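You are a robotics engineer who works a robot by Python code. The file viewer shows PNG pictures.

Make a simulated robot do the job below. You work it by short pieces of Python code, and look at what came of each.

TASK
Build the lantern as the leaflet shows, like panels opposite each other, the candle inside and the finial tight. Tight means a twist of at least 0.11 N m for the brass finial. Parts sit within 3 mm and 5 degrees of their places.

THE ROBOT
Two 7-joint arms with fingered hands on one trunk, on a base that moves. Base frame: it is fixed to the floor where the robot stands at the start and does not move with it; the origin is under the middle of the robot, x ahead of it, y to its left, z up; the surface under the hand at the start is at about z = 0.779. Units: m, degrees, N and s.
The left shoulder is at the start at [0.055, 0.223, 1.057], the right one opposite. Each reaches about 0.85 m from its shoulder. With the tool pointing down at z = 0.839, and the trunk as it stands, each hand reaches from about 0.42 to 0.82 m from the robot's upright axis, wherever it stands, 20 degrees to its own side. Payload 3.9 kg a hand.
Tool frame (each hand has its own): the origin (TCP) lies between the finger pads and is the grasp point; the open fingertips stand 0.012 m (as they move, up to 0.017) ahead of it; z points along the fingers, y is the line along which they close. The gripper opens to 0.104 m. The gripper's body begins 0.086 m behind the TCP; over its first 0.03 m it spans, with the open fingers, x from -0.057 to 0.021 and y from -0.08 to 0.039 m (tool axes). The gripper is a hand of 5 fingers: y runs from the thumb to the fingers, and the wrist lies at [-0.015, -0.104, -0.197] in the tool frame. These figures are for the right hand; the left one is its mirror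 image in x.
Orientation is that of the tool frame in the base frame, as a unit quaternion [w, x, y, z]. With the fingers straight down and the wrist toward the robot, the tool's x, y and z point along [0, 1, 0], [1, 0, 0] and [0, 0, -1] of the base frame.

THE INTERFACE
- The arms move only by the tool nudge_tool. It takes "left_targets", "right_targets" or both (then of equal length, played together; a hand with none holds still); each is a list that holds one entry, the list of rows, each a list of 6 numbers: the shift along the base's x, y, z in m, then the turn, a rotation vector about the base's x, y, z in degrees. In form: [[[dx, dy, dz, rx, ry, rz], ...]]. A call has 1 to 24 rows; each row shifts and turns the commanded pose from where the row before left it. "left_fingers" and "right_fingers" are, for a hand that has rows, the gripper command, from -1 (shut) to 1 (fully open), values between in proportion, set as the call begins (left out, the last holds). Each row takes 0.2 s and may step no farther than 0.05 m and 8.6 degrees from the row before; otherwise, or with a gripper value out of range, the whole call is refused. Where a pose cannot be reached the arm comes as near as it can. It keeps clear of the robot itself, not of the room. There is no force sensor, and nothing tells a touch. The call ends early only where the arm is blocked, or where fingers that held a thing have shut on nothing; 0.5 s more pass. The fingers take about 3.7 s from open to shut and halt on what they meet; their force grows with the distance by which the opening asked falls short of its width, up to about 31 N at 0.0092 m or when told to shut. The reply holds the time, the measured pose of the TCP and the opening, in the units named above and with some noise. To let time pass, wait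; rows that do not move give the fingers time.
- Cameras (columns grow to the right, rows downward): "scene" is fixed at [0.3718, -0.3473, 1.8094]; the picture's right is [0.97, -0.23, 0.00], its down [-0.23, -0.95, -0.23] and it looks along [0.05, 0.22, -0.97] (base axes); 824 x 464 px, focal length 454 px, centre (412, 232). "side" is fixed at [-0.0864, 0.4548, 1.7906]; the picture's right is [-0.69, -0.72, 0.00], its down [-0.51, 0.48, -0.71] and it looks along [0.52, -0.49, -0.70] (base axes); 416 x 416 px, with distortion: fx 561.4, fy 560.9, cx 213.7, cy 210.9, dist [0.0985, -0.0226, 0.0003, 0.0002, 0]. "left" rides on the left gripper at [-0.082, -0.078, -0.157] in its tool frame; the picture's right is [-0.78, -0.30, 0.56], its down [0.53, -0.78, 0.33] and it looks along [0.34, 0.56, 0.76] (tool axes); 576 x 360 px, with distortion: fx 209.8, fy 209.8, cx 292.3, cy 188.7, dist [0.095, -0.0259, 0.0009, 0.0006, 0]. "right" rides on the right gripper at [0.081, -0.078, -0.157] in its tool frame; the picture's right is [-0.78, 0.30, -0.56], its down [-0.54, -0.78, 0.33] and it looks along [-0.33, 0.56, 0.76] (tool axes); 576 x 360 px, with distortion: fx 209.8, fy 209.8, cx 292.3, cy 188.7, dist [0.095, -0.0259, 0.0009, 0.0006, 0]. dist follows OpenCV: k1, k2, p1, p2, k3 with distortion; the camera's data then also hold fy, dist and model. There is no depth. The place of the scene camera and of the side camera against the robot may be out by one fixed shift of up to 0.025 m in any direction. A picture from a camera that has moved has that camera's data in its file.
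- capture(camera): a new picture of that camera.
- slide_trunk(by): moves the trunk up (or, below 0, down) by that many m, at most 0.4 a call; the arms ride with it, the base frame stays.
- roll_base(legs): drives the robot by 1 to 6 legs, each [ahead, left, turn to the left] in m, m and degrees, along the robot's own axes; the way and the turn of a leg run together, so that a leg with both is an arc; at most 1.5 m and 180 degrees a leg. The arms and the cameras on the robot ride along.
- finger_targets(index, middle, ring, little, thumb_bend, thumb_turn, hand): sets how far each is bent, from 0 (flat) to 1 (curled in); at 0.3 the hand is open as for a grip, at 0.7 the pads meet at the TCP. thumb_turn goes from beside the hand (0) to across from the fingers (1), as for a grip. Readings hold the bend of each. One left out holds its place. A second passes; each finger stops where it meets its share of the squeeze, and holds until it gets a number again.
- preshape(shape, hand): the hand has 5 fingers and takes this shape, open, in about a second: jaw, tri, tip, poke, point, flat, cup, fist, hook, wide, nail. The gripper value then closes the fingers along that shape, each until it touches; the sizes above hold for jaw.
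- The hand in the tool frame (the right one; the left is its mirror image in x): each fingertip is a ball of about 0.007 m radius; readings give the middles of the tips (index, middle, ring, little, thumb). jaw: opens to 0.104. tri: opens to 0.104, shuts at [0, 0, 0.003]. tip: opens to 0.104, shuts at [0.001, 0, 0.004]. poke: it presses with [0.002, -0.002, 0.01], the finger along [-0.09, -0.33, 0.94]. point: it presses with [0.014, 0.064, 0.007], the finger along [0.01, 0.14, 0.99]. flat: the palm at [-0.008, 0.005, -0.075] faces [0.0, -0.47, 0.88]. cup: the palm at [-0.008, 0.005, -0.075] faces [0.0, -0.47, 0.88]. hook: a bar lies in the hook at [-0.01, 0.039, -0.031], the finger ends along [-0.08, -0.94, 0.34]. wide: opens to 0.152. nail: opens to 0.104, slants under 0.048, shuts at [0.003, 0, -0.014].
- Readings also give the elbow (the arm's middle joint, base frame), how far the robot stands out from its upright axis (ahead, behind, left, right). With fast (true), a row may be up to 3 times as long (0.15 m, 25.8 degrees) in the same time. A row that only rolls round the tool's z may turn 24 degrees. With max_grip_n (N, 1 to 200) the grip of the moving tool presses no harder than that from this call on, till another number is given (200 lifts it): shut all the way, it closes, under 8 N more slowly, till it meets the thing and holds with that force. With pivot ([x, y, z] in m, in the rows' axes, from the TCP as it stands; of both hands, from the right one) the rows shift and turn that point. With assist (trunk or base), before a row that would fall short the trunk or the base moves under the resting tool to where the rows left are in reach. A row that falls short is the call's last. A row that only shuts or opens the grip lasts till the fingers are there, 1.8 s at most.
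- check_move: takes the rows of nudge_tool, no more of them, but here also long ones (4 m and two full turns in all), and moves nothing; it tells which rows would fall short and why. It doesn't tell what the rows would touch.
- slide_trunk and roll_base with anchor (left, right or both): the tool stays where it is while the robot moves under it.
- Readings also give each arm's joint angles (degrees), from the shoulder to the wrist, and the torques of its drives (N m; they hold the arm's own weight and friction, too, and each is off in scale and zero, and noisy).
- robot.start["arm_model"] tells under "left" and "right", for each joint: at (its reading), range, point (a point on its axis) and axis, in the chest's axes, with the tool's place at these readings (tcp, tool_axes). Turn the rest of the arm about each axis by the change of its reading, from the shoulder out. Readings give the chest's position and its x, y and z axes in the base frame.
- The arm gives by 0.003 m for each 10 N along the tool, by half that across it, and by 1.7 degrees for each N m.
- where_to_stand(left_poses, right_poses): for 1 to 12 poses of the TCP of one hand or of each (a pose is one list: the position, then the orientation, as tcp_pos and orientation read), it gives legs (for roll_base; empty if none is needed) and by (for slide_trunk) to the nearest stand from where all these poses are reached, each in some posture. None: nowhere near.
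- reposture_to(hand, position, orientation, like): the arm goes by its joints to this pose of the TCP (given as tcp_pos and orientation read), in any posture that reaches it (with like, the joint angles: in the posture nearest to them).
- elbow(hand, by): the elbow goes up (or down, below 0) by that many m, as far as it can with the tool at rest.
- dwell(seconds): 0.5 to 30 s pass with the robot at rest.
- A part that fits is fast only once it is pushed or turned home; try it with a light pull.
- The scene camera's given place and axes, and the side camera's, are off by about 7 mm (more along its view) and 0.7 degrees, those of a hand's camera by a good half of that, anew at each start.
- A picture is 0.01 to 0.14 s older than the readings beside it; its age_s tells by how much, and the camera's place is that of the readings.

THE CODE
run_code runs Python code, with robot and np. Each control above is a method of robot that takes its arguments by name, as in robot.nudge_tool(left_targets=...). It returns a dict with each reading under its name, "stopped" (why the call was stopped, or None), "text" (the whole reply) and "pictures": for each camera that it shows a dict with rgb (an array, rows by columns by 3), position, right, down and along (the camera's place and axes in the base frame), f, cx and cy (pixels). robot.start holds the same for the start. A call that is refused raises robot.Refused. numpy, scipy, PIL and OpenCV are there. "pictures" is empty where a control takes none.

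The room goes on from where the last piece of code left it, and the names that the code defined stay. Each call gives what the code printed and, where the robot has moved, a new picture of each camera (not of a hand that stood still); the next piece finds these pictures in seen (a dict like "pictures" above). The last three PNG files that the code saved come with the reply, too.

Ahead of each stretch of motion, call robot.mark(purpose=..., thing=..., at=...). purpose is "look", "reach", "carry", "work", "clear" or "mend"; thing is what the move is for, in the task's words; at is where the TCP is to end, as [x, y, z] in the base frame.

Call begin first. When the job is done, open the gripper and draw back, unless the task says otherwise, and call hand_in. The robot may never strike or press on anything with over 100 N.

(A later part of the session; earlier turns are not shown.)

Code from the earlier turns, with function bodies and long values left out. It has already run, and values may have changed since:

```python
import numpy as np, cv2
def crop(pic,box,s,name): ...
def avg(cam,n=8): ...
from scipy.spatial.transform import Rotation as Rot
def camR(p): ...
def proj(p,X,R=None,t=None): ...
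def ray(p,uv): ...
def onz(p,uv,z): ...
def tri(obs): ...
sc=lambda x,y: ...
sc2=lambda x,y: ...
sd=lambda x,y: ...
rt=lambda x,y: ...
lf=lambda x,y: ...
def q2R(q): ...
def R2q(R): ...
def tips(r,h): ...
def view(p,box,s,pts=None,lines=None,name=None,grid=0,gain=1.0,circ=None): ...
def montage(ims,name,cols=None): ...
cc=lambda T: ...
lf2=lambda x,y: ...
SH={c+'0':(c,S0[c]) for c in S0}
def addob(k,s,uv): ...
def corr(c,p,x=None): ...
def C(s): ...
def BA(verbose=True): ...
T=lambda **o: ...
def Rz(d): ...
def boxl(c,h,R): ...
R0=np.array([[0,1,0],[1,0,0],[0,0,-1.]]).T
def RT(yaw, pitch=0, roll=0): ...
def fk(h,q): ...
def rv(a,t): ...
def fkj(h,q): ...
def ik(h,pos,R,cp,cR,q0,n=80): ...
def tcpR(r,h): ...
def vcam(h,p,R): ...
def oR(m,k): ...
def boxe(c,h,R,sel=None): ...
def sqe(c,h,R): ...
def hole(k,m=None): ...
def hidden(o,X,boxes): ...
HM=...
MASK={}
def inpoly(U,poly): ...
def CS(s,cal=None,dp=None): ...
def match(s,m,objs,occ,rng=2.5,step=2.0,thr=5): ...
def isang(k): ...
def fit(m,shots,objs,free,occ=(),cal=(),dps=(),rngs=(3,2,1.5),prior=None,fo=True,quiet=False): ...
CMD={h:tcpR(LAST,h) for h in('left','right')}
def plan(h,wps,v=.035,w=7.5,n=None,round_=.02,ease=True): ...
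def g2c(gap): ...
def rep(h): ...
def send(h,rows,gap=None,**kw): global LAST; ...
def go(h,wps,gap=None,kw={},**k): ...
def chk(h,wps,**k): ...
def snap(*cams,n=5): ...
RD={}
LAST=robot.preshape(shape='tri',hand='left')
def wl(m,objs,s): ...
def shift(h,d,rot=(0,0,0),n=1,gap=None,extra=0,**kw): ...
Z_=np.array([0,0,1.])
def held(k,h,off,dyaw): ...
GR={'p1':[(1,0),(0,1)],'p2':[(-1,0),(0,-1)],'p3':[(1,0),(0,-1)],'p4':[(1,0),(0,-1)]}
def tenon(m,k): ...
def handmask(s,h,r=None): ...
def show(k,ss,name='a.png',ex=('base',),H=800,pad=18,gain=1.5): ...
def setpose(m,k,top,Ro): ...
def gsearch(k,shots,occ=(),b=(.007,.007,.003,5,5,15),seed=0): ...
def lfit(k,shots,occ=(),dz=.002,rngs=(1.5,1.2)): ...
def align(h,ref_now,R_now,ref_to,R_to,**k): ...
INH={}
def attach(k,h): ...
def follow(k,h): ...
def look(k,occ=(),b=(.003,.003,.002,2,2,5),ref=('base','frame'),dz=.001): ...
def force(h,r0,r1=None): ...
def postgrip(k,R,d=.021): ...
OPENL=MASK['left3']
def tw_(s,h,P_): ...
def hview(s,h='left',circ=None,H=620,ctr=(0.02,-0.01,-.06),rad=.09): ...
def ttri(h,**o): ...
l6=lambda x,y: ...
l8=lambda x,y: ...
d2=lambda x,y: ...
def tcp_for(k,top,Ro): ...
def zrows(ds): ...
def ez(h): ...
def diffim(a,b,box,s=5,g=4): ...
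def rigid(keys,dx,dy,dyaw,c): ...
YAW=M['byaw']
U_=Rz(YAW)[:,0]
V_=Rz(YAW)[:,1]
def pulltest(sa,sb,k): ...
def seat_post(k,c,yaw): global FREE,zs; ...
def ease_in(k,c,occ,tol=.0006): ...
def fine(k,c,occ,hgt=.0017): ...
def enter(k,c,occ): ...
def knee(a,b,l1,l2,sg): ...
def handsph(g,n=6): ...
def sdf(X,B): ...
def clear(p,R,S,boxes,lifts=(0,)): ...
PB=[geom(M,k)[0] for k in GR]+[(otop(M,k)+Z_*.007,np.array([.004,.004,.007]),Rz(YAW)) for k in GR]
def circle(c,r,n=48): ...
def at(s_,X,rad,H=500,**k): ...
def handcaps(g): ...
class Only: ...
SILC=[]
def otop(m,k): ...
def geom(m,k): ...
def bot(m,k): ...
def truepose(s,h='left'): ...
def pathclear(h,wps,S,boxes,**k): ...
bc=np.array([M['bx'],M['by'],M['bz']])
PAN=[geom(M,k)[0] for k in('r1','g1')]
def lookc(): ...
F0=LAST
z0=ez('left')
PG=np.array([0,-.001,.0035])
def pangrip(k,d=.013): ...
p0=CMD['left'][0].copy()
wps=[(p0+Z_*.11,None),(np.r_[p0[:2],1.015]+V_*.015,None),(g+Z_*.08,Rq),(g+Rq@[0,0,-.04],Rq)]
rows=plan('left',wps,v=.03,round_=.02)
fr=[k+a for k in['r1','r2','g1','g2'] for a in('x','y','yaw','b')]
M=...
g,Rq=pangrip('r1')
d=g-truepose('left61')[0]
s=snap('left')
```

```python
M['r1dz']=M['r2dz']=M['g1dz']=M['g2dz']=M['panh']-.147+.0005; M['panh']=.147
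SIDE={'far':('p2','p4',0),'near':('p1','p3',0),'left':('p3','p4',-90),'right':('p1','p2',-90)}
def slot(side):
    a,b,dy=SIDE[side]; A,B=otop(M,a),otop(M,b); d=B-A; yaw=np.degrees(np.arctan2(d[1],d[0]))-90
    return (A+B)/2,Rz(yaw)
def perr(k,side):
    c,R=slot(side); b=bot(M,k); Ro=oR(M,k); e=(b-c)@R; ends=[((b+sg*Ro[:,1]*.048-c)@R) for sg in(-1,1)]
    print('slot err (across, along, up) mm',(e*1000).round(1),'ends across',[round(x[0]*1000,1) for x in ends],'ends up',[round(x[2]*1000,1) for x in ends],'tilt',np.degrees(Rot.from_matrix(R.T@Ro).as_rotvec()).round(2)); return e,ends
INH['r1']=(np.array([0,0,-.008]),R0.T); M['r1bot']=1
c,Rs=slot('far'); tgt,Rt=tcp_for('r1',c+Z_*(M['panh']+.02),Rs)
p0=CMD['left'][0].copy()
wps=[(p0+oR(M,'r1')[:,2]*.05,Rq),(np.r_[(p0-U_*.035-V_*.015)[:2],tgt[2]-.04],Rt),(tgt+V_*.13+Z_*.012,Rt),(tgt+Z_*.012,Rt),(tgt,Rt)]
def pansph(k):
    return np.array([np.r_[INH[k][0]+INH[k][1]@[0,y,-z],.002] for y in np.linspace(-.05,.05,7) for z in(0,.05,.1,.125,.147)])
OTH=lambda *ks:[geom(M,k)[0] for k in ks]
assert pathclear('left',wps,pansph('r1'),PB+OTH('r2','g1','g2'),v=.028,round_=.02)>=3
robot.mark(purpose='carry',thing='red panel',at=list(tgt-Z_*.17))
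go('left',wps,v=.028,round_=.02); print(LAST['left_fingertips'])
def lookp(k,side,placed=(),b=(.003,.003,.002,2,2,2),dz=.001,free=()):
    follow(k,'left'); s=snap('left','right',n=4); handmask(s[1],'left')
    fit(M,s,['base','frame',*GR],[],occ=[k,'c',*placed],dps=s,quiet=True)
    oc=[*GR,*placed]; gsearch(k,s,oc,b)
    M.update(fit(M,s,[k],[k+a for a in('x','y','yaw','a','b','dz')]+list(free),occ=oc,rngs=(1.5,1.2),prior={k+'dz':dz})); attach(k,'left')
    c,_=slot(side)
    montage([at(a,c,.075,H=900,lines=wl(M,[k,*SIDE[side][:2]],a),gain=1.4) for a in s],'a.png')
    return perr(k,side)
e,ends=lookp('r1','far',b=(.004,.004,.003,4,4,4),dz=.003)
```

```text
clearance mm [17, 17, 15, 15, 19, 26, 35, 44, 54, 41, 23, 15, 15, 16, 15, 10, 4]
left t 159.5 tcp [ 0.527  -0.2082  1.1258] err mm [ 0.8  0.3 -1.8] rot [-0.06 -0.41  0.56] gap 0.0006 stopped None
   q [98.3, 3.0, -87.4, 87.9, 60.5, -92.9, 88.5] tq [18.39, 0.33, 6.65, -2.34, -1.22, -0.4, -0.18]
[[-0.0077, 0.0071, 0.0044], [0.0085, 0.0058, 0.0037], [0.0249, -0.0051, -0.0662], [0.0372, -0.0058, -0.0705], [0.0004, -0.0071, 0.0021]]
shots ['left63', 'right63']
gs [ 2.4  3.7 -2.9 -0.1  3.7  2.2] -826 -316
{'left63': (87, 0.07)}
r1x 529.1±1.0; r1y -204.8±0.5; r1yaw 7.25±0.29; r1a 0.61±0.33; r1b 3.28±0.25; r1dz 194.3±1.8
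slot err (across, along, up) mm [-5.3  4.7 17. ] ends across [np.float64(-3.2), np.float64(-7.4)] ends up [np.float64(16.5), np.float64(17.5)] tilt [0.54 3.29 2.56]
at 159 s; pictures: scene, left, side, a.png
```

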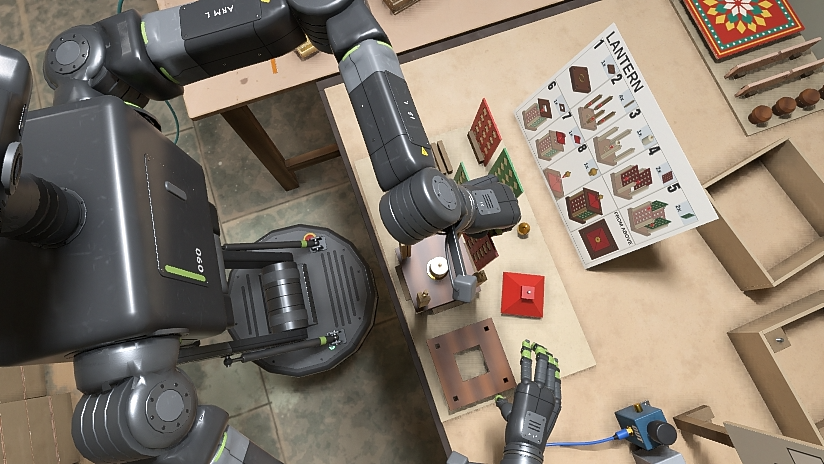

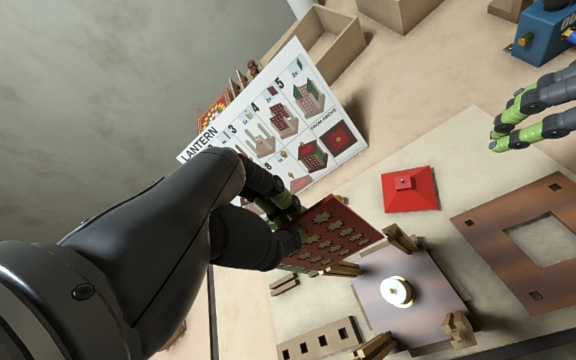

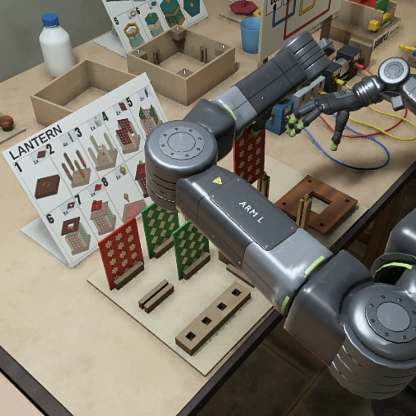

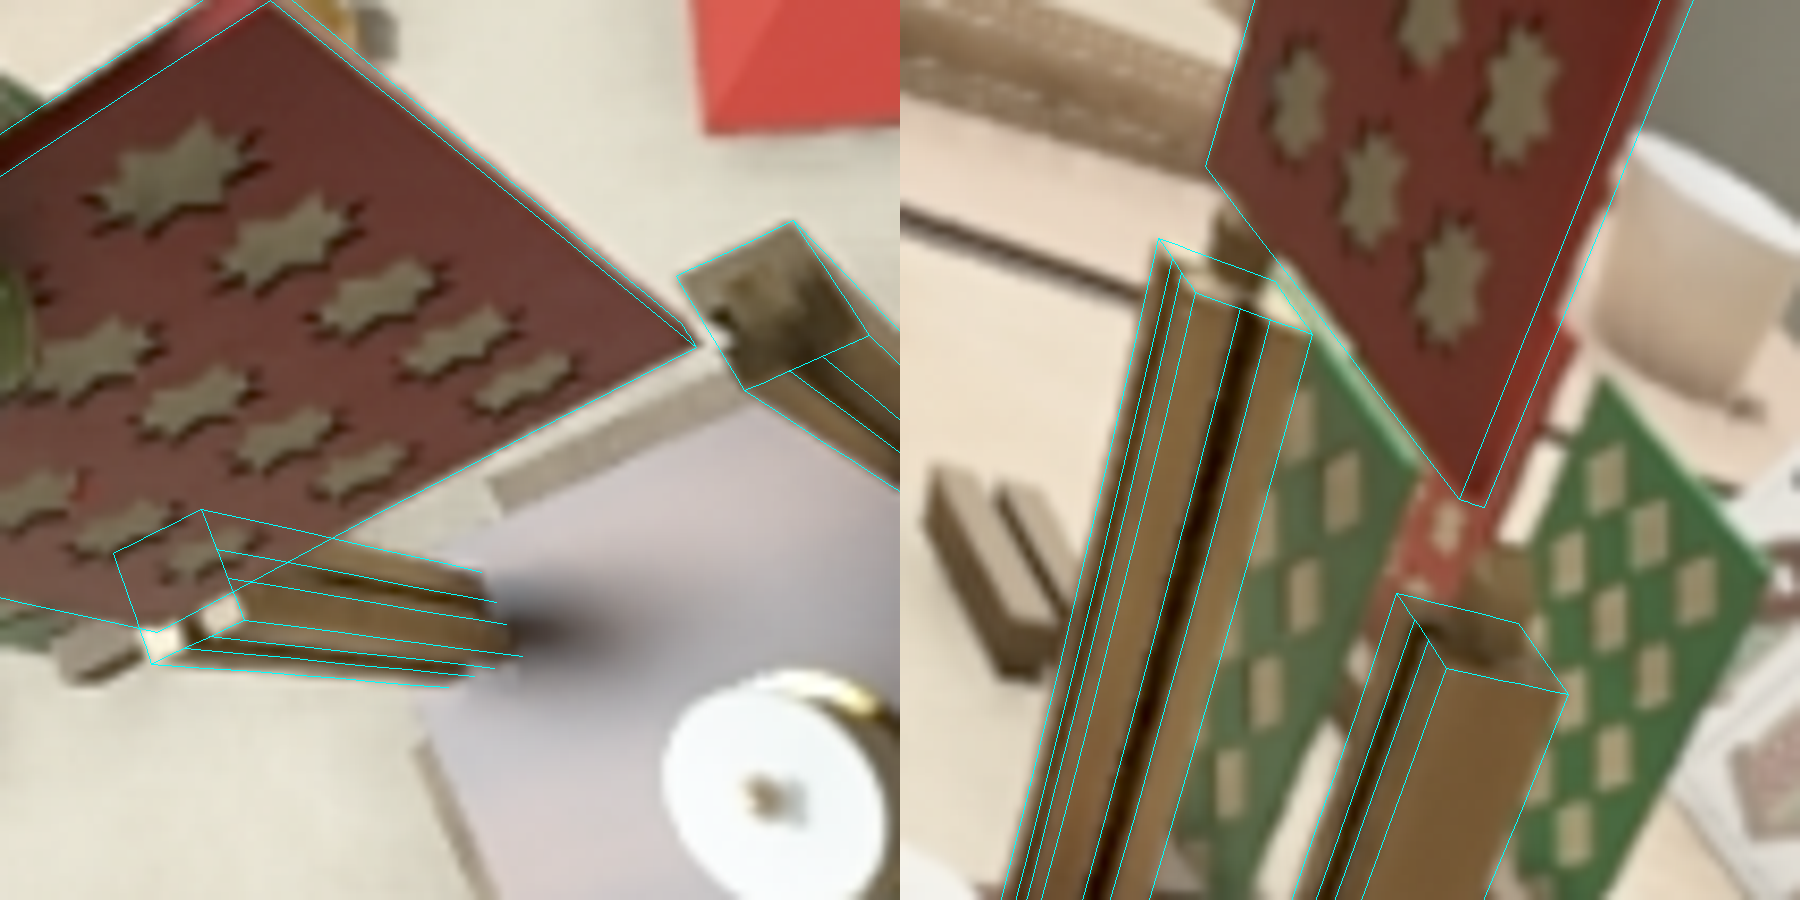

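```python
def handmask(s,h,r=None):
    r=r or RD[int(''.join(c for c in s if c.isdigit()))]; p,R=tcpR(r,h); sx=1 if h=='right' else -1; cam=CS(s)
    ft=np.array(r[h+'_fingertips']); pts=[f+d*.0085 for f in ft for d in np.r_[np.eye(3),-np.eye(3)]]
    pts+=[(sx*x,y,z) for x in(-.045,.022) for y,z in((.045,-.035),(.045,-.09),(-.1,-.13),(-.05,-.2))]+[(0,-.05,-.03)]
    Rc=camR(cam); Xc=(p+np.array(pts)@R.T-cam['position'])@Rc; Xc[:,2]=np.maximum(Xc[:,2],np.hypot(Xc[:,0],Xc[:,1])/1.7)
    U=proj(cam,Xc@Rc.T+cam['position'])
    MASK[s]=([HM[SH[s][0]]] if SH[s][0] in HM else [])+[cv2.convexHull(U.astype(np.int32))[:,0].tolist()]
s=['left63','right63']; handmask(s[1],'left'); fit(M,s,['base','frame',*GR],[],occ=['r1','c'],dps=s)
M.update(fit(M,s,['r1'],['r1'+a for a in('x','y','yaw','a','b','dz')]+['panh'],occ=list(GR),rngs=(2,1.5,1.2),prior={'r1dz':.003,'panh':.001})); attach('r1','left'); perr('r1','far')
show('r1',s,ex=('p2','p4'))
```

```text
{'left63': (675, 0.18), 'right63': (1230, 0.16)}

left63 [ 0.669  -0.1116  0.3765] [-0.0147 -0.0639 -0.0557]
right63 [0.9298 0.3348 0.0713] [-0.0622  0.0738  0.0018]
{'left63': (93, 0.09), 'right63': (166, 0.07)}
r1x 527.9±0.3; r1y -205.4±0.3; r1yaw 6.98±0.10; r1a 0.53±0.20; r1b 2.87±0.15; r1dz 195.7±0.3; panh 148.1±0.6
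slot err (across, along, up) mm [-5.6  4.1 18.3] ends across [np.float64(-3.7), np.float64(-7.5)] ends up [np.float64(17.8), np.float64(18.7)] tilt [0.47 2.88 2.29]
at 159 s; pictures: a.png
```

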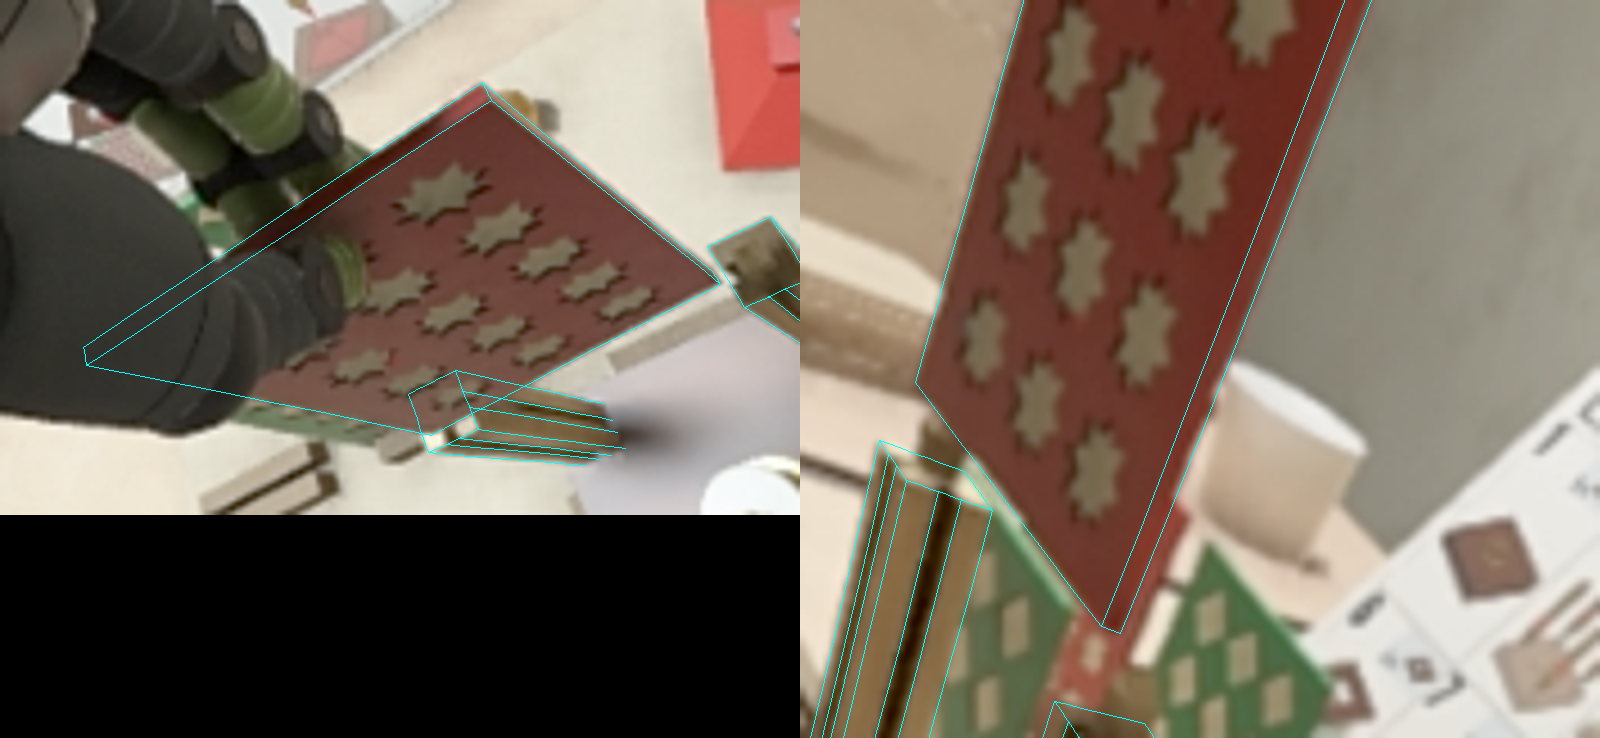

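```python
for k,c_ in(('p1','mm'),('p2','pm'),('p3','mp'),('p4','pp')):
    t=(otop(M,k)+hole(c_)+Z_*M['plen'])/2; setpose(M,k,t,Rz(YAW+(0 if k in('p1','p3') else -90)))
def palign(k,side,hgt,**kw):
    c,Rs=slot(side); dR=Rs@oR(M,k).T; p=tcpR(LAST,'left')[0]; b=bot(M,k); h0=b[2]-c[2]
    pc=CMD['left'][0]+c+dR@(p-b)-p; Rn=dR@CMD['left'][1]
    go('left',[(pc+Z_*max(h0-.002,hgt),Rn),(pc+Z_*hgt,Rn)],v=.006,w=1.5,round_=.002)
palign('r1','far',.004)
e,ends=lookp('r1','far')
```

```text
left t 161.1 tcp [ 0.5241 -0.2114  1.1115] err mm [-0.8  0.3 -2. ] rot [ 0.11 -0.42  0.24] gap 0.0006 stopped None
   q [97.0, 3.7, -89.1, 91.5, 56.4, -91.0, 90.2] tq [17.64, 0.41, 6.6, -2.36, -1.4, -0.45, -0.14]
shots ['left64', 'right64']
gs [ 0.4  0.3  1.3 -0.1 -0.2  0. ] -1694 -1488
{'left64': (88, 0.07), 'right64': (153, 0.09)}
r1x 525.3±0.2; r1y -207.8±0.2; r1yaw 4.61±0.10; r1a -0.09±0.19; r1b -0.16±0.08; r1dz 182.2±0.3
slot err (across, along, up) mm [-0.4  0.6  4.5] ends across [np.float64(-0.6), np.float64(-0.2)] ends up [np.float64(4.6), np.float64(4.5)] tilt [-0.09 -0.16 -0.21]
at 161 s; pictures: scene, left, side, a.png
```

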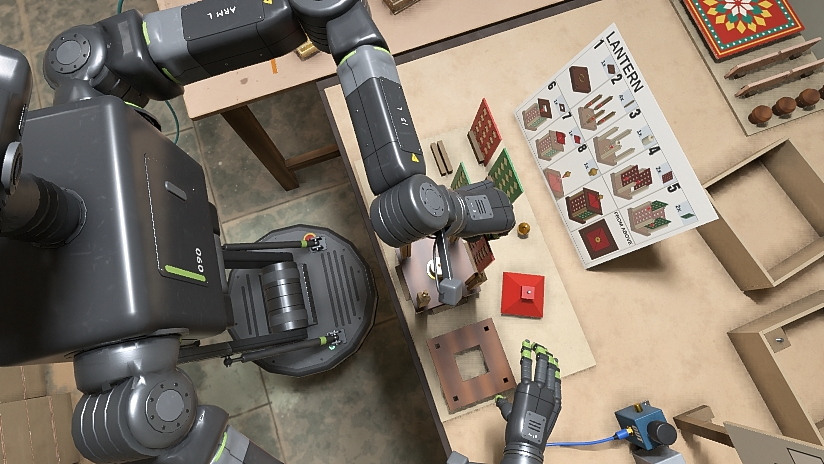

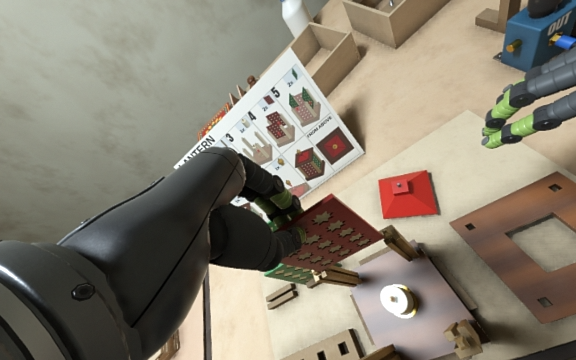

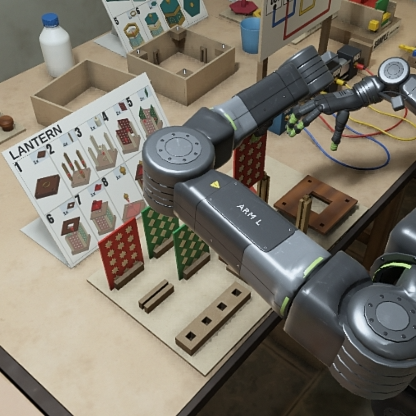

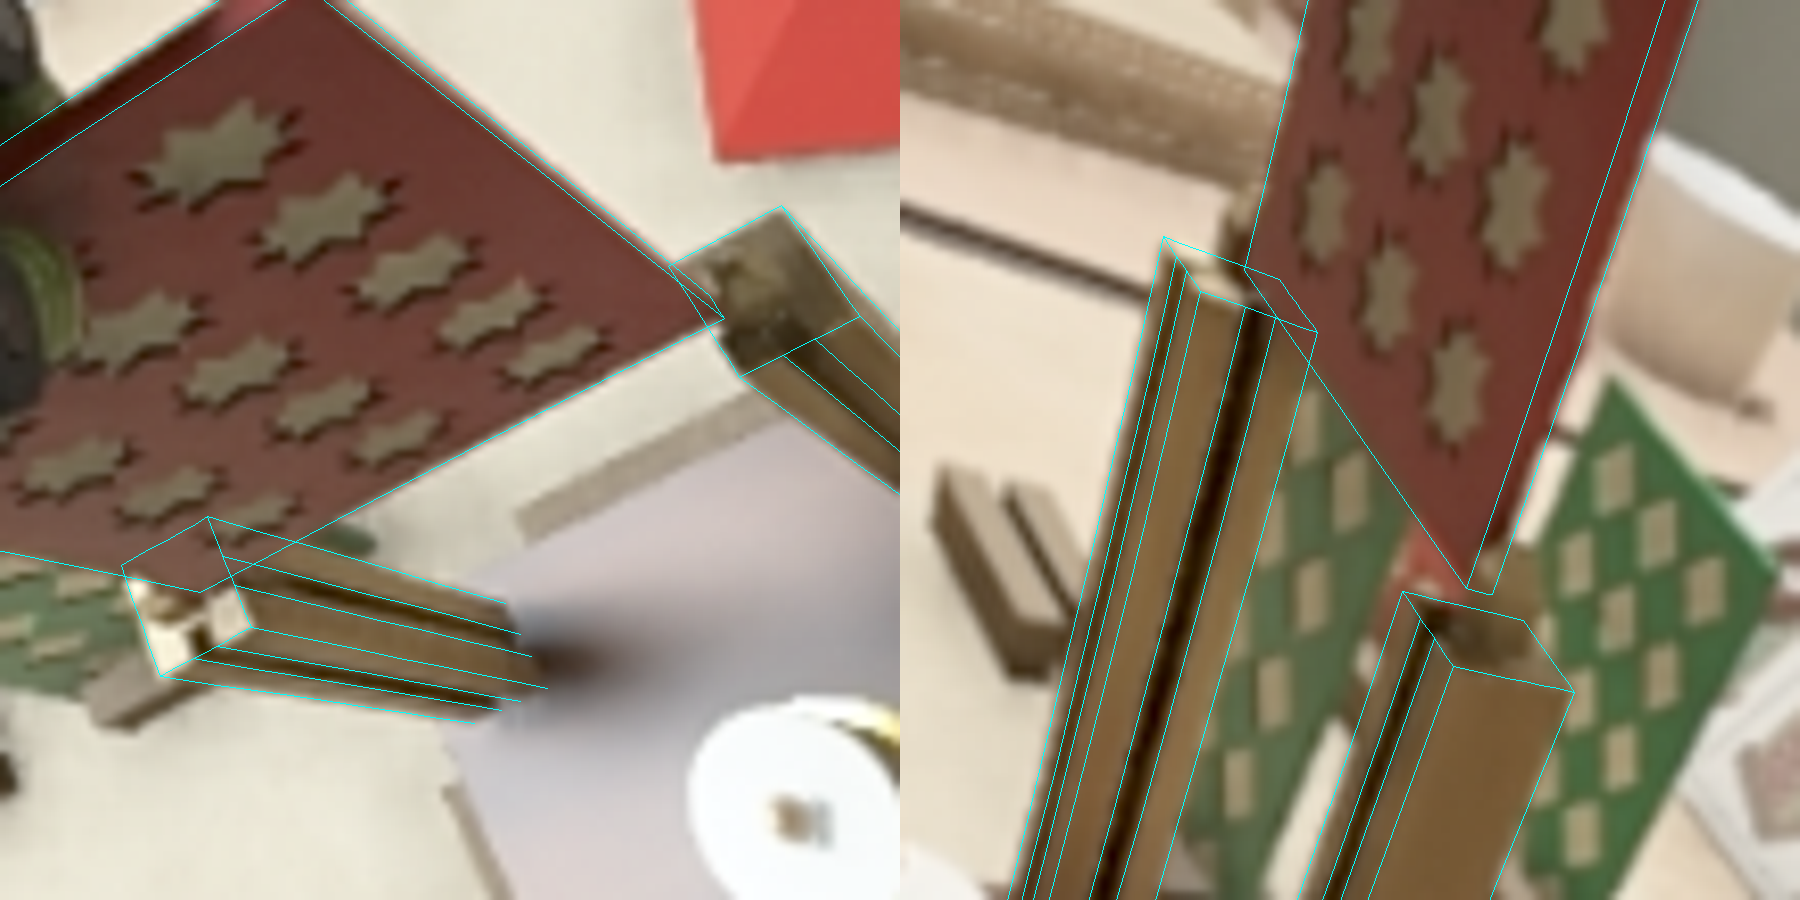

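```python
import inspect
c,Rs=slot('far')
robot.mark(purpose='carry',thing='red panel',at=[float(c[0]),float(c[1]),0.959])
r0=LAST
d=U_*.0004-V_*.0006
send('left',[[float(d[0]),float(d[1]),-.002,0,0,.2]]+zrows([-.002,-.002,-.002,-.002]))
print(ez('left')); force('left',r0)
e=lookp('r1','far')
```

```text
left t 162.4 tcp [ 0.5261 -0.2107  1.1038] err mm [0.8 1.5 0.3] rot [-0.05 -0.59  0.11] gap 0.0006 stopped None
   q [96.1, 3.5, -89.7, 91.3, 55.5, -90.5, 90.5] tq [17.44, -0.81, 6.67, -2.39, -1.37, -0.32, -0.23]
0.00027936619107138405
   ext F [-0.3  2.   0.1] T [-0.33 -0.07 -0.07]
shots ['left65', 'right65']
gs [-1.9 -2.2 -0.1  0.2  0.2 -0.2] -1614 -1138
{'left65': (84, 0.08), 'right65': (152, 0.09)}
r1x 525.6±0.2; r1y -208.8±0.2; r1yaw 4.60±0.10; r1a 0.01±0.19; r1b -0.07±0.08; r1dz 174.0±0.3
slot err (across, along, up) mm [-0.4 -0.2 -3.7] ends across [np.float64(-0.6), np.float64(-0.2)] ends up [np.float64(-3.7), np.float64(-3.7)] tilt [ 0.01 -0.07 -0.22]
at 162 s; pictures: scene, left, side, a.png
```

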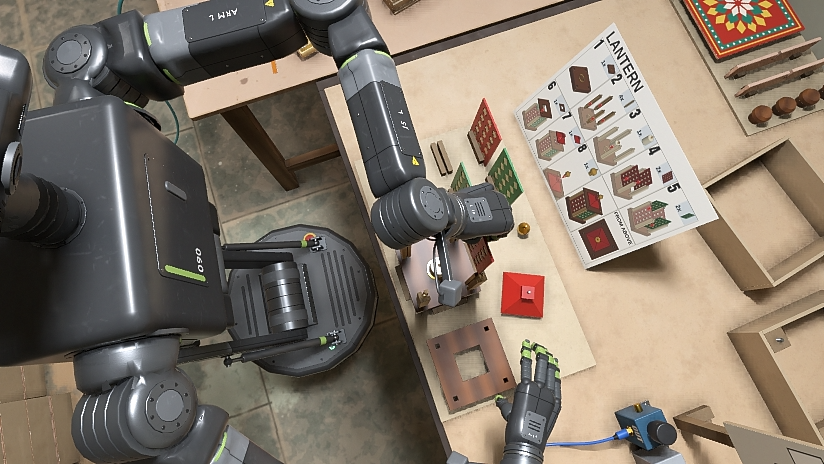

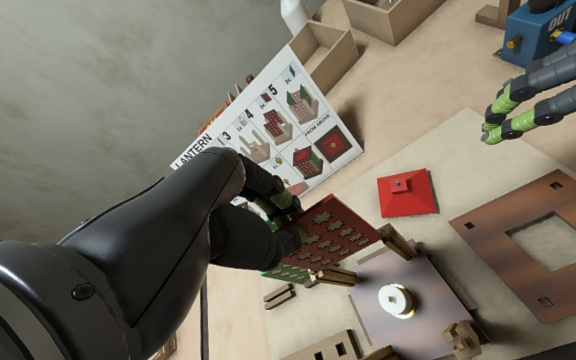

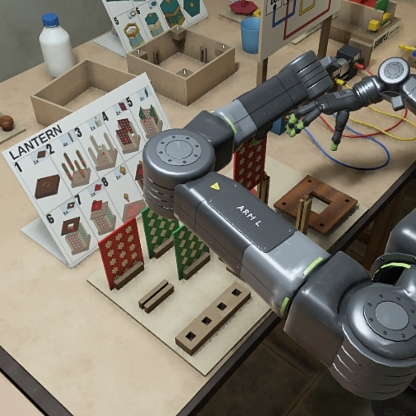

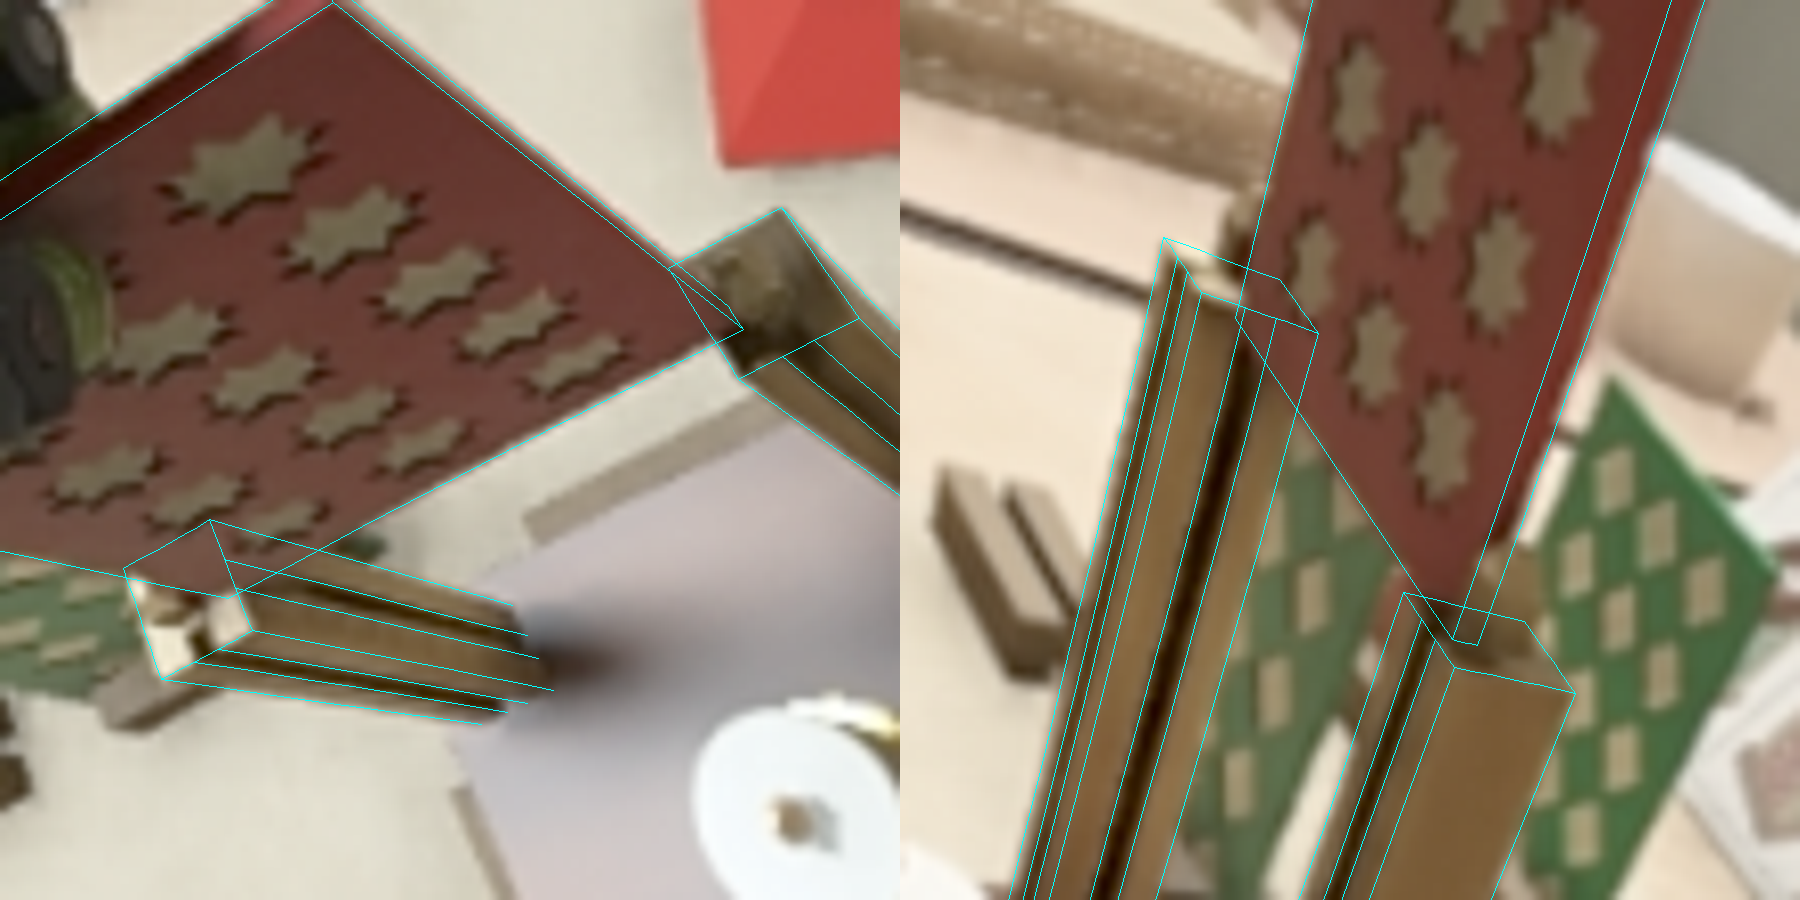

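```python
rows=zrows([-.003,-.005,-.007,-.009,-.01,-.01,-.01,-.01,-.008])
print(robot.check_move(left_targets=[rows+zrows([-.07])])['text'][:400])
r0=LAST
send('left',rows)
print(ez('left')); F=force('left',r0)
if abs(F[2])<3 and ez('left')<.002:
    r0=LAST
    send('left',zrows([-.008,-.01,-.01,-.01,-.01,-.008,-.006,-.004]))
    print(ez('left')); F=force('left',r0)
e=lookp('r1','far')
```

```text
every row is in reach
left fingertips at the last pose, as now bent (base frame): [[0.533, -0.22, 0.957], [0.531, -0.203, 0.956], [0.516, -0.187, 1.026], [0.514, -0.175, 1.029], [0.519, -0.213, 0.958]]
left t 164.6 tcp [ 0.5255 -0.213   1.0314] err mm [ 0.2 -0.8 -0.1] rot [ 0.09 -0.42  0.6 ] gap 0.0 stopped None
   q [89.9, 3.0, -95.3, 91.1, 49.2, -86.5, 94.8] tq [17.46, -0.71, 6.45, -1.78, -1.37, -0.39, -0.14]
-0.00012063380892879394
   ext F [ 1.9 -1.1  0.2] T [ 0.21  0.38 -0.  ]
left t 166.7 tcp [ 0.5261 -0.2123  0.9641] err mm [ 0.8 -0.1 -1.4] rot [ 0.09 -0.42  0.6 ] gap 0.0 stopped None
   q [83.9, 2.2, -100.7, 88.6, 43.1, -81.9, 98.1] tq [17.47, -1.15, 6.71, -1.53, -1.38, -0.56, -0.12]
-0.0014206338089288728
   ext F [ 1.4 -0.3 -1.1] T [-0.07  0.15 -0.1 ]
shots ['left66', 'right66']
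gs [ 0.1  2.1  0.1 -1.  -0.5 -0.6] -368 -307
{'left66': (50, 0.06), 'right66': (11, 0.04)}
r1x 526.1±0.7; r1y -208.5±3.2; r1yaw 4.49±1.11; r1a -0.55±2.28; r1b -0.25±0.32; r1dz 34.3±0.9
slot err (across, along, up) mm [   0.6   -1.4 -143.4] ends across [np.float64(0.3), np.float64(0.9)] ends up [np.float64(-142.9), np.float64(-143.8)] tilt [-0.55 -0.25 -0.32]
at 167 s; pictures: scene, left, side, a.png
```

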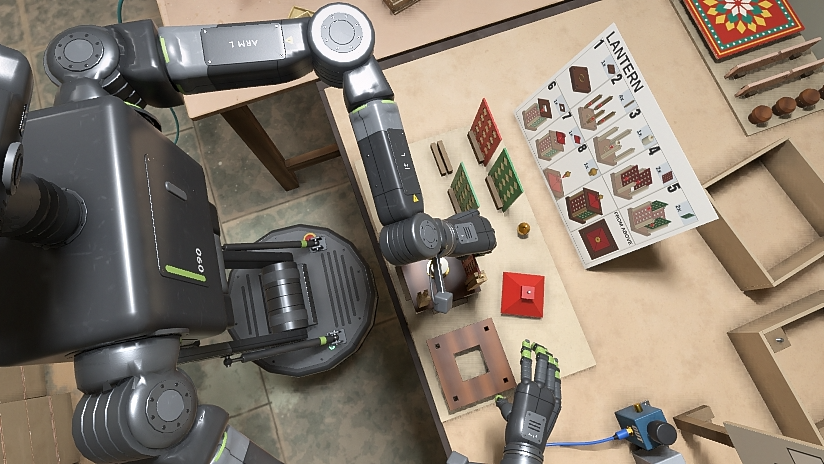

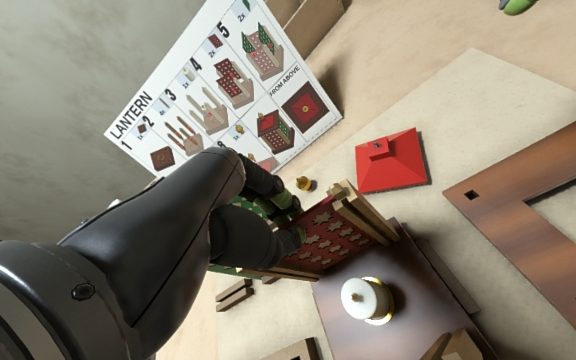

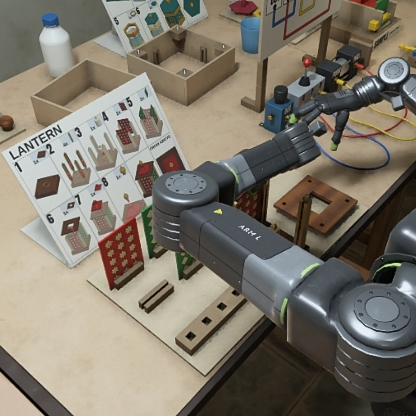

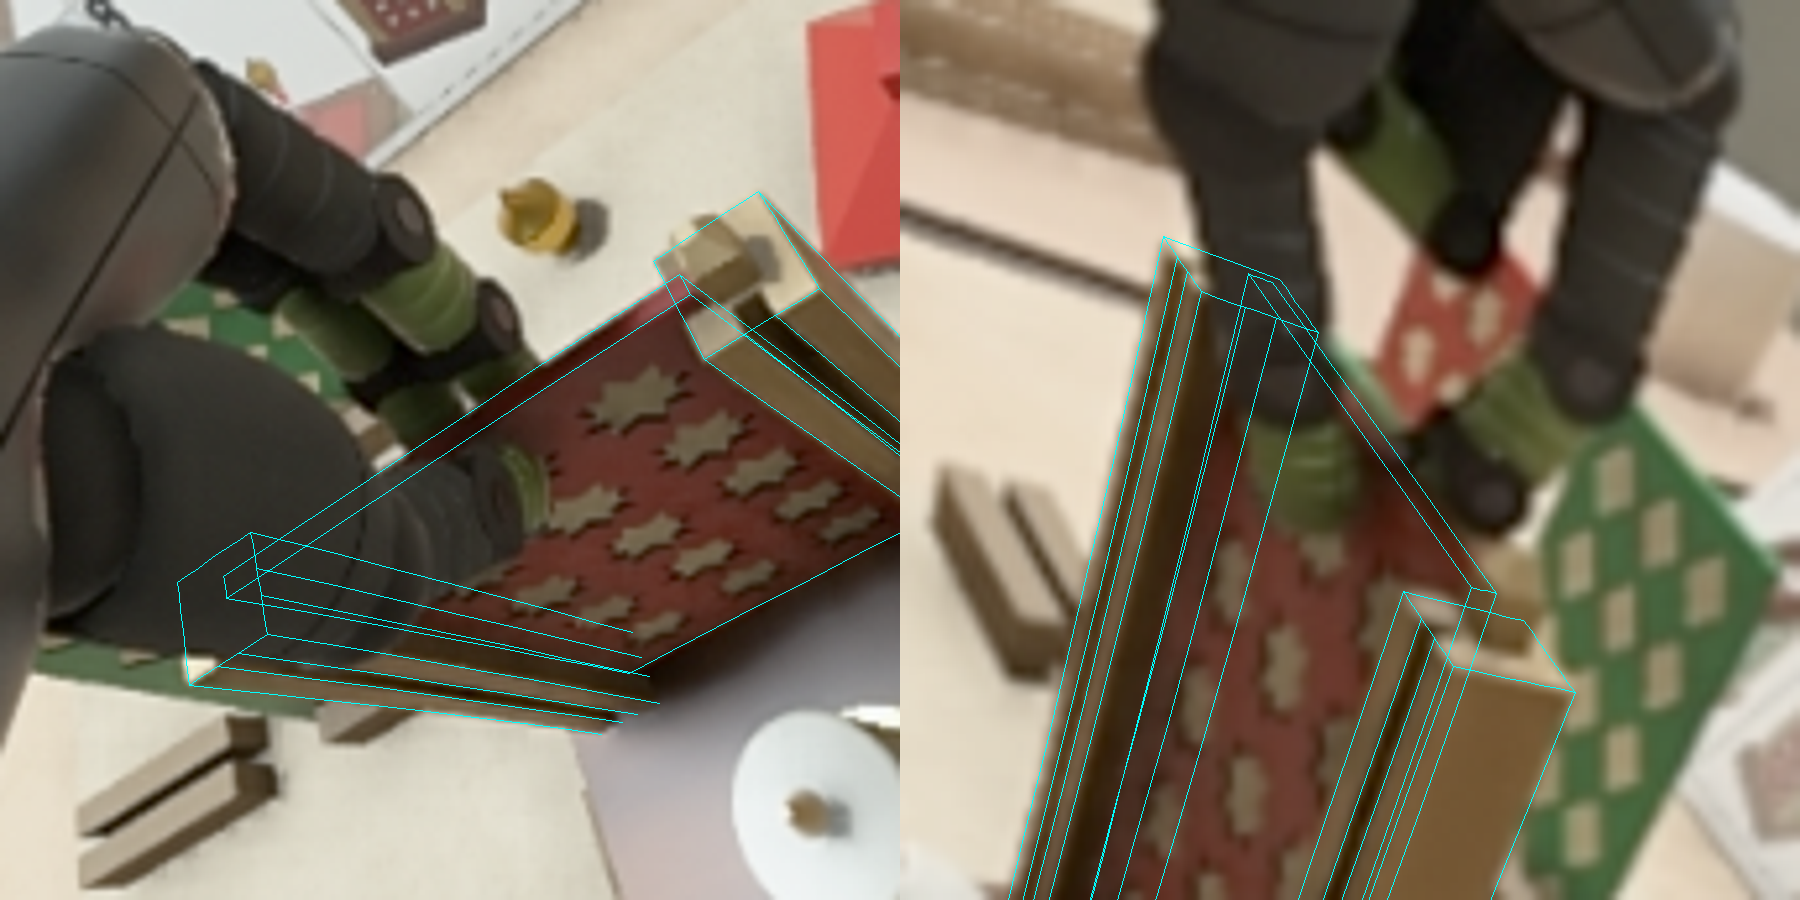

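```python
r0=LAST
send('left',zrows([-.003,-.0025,-.002,-.0015]))
print(ez('left')); F=force('left',r0)
s=snap('left','right','side','scene',n=4)
c,_=slot('far')
montage([at(a,c,.075,H=900,gain=1.4) for a in s[:2]],'a.png')
print(SIDE,PG,GR)
```

```text
left t 168.0 tcp [ 0.526  -0.2119  0.9581] err mm [0.7 0.3 1.6] rot [ 0.01 -0.5   0.6 ] gap 0.0 stopped None
   q [83.2, 2.0, -101.0, 88.1, 42.3, -81.5, 98.3] tq [15.4, -2.0, 5.2, -1.83, -0.9, -0.42, -0.25]
0.0015793661910710188
   ext F [-1.   2.   5.1] T [-0.33 -0.11 -0.07]
shots ['left67', 'right67', 'side67', 'scene67']
{'far': ('p2', 'p4', 0), 'near': ('p1', 'p3', 0), 'left': ('p3', 'p4', -90), 'right': ('p1', 'p2', -90)} [ 0.     -0.001   0.0035] {'p1': [(1, 0), (0, 1)], 'p2': [(-1, 0), (0, -1)], 'p3': [(1, 0), (0, -1)], 'p4': [(1, 0), (0, -1)]}
at 168 s; pictures: scene, left, side, a.png
```

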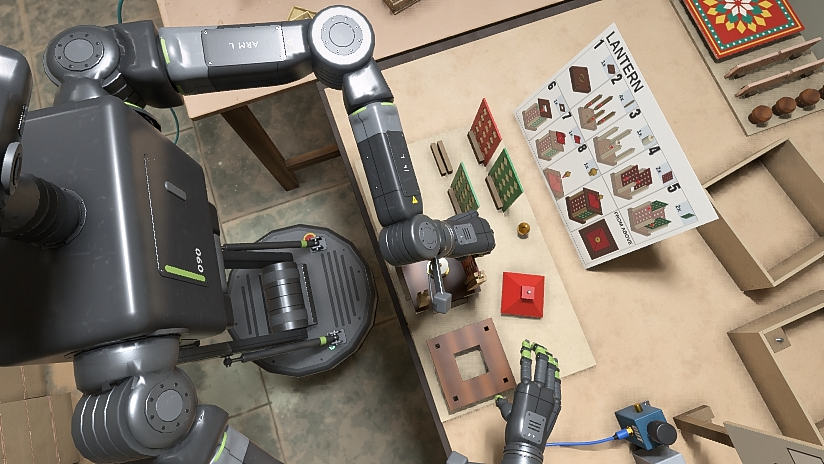

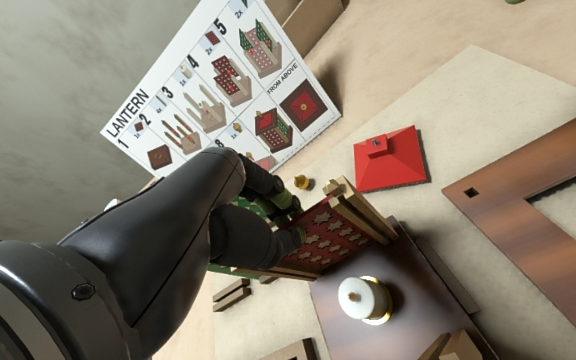

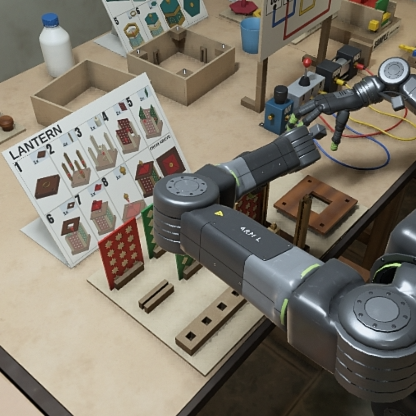

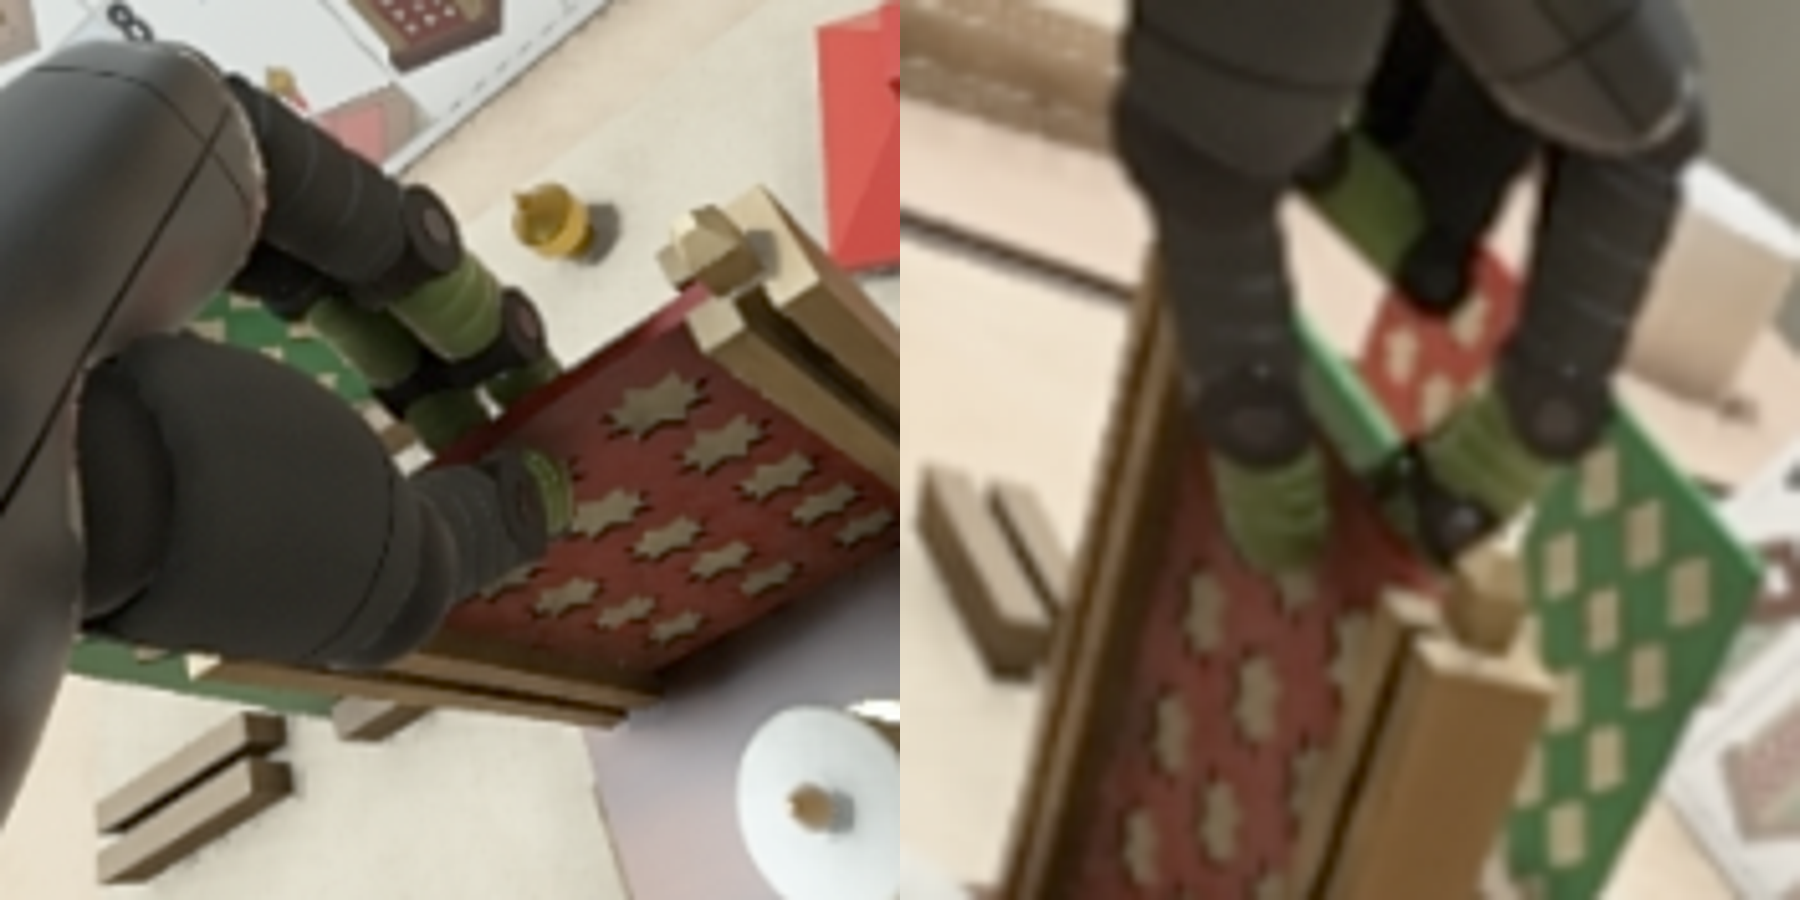

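```python
c,Rs=slot('far'); setpose(M,'r1',np.r_[c[:2],.819+M['panh']] if 'panh' in M else np.r_[c[:2],.967],Rs)
print(otop(M,'r1'), [k for k in M if 'pan' in k])
pg,Rg=pangrip('r2'); print(pg,Rg.round(3))
p=CMD['left'][0]
wps=[(p+Z_*.06,None),(pg-Rg[:,2]*.09,Rg),(pg-Rg[:,2]*.04,Rg)]
print(type(PB))
pathclear('left',wps,handsph(.026),(PB() if callable(PB) else PB)+OTH('r2','g1','g2'),v=.04,round_=.03)
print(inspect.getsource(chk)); chk('left',wps,v=.04,round_=.03)
```

```text
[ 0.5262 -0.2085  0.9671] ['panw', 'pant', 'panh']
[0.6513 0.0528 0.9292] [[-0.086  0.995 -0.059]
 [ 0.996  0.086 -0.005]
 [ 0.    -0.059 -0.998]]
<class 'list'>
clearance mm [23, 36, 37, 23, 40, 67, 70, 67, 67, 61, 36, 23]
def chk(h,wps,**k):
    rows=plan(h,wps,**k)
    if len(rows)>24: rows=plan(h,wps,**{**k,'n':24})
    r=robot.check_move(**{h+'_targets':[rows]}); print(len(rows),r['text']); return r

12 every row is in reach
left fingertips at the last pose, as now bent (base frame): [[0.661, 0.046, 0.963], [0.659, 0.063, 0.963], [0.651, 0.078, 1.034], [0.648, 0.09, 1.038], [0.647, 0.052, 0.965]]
at 168 s; pictures: scene, side
```

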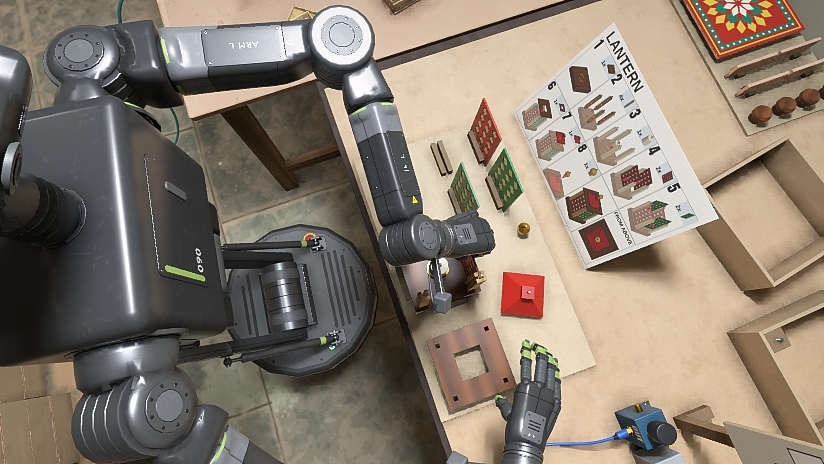

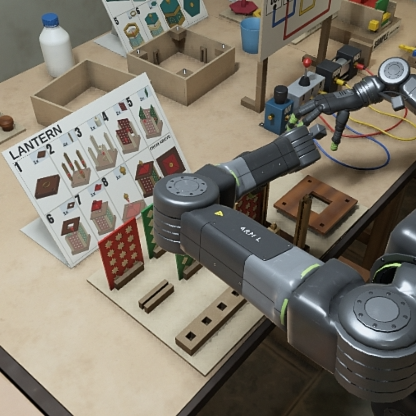

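```python
p=CMD['left'][0]
robot.mark(purpose='clear',thing='red panel',at=[float(a) for a in p])
send('left',[[0.]*6],gap=.022)
robot.mark(purpose='reach',thing='red panel',at=[float(a) for a in pg])
wps=[(p+Z_*.07,None),(pg-Rg[:,2]*.09,Rg),(pg-Rg[:,2]*.035,Rg)]
go('left',wps,v=.035,round_=.03)
s=snap('left','right','side','scene',n=4); handmask(s[1],'left')
fit(M,s[:2],['base','frame',*GR],[],occ=['r1','c','g1','g2','r2'],dps=s[:2],quiet=True)
print(LAST['left_fingertips'], otop(M,'r2'))
montage([at(a,otop(M,'r2')-Z_*.02,.085,H=800,lines=wl(M,['r2'],a),gain=1.3) for a in (s[0],s[1])],'a.png')
```

```text
left t 169.8 tcp [ 0.5263 -0.2117  0.9555] err mm [ 1.   0.5 -1. ] rot [ 0.09 -0.26  0.6 ] gap 0.0212 stopped None
   q [83.0, 2.0, -101.1, 88.1, 42.2, -81.4, 98.3] tq [17.47, -1.64, 6.54, -1.62, -1.23, -0.47, -0.13]
left t 173.0 tcp [0.6532 0.0538 0.9628] err mm [-0.2  0.8 -1.4] rot [ 0.09 -0.37  0.47] gap 0.0212 stopped None
   q [83.7, 32.1, -96.2, 77.3, 56.3, -60.2, 62.0] tq [18.83, -1.08, 6.67, -1.78, -1.12, -0.03, -0.15]
shots ['left68', 'right68', 'side68', 'scene68']
[[-0.0084, 0.0175, 0.0046], [0.0092, 0.0169, 0.0037], [0.025, -0.0074, -0.0551], [0.0357, -0.0076, -0.0623], [-0.0001, -0.0192, 0.0031]] [0.6509 0.0528 0.9388]
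at 173 s; pictures: scene, left, side, a.png
```

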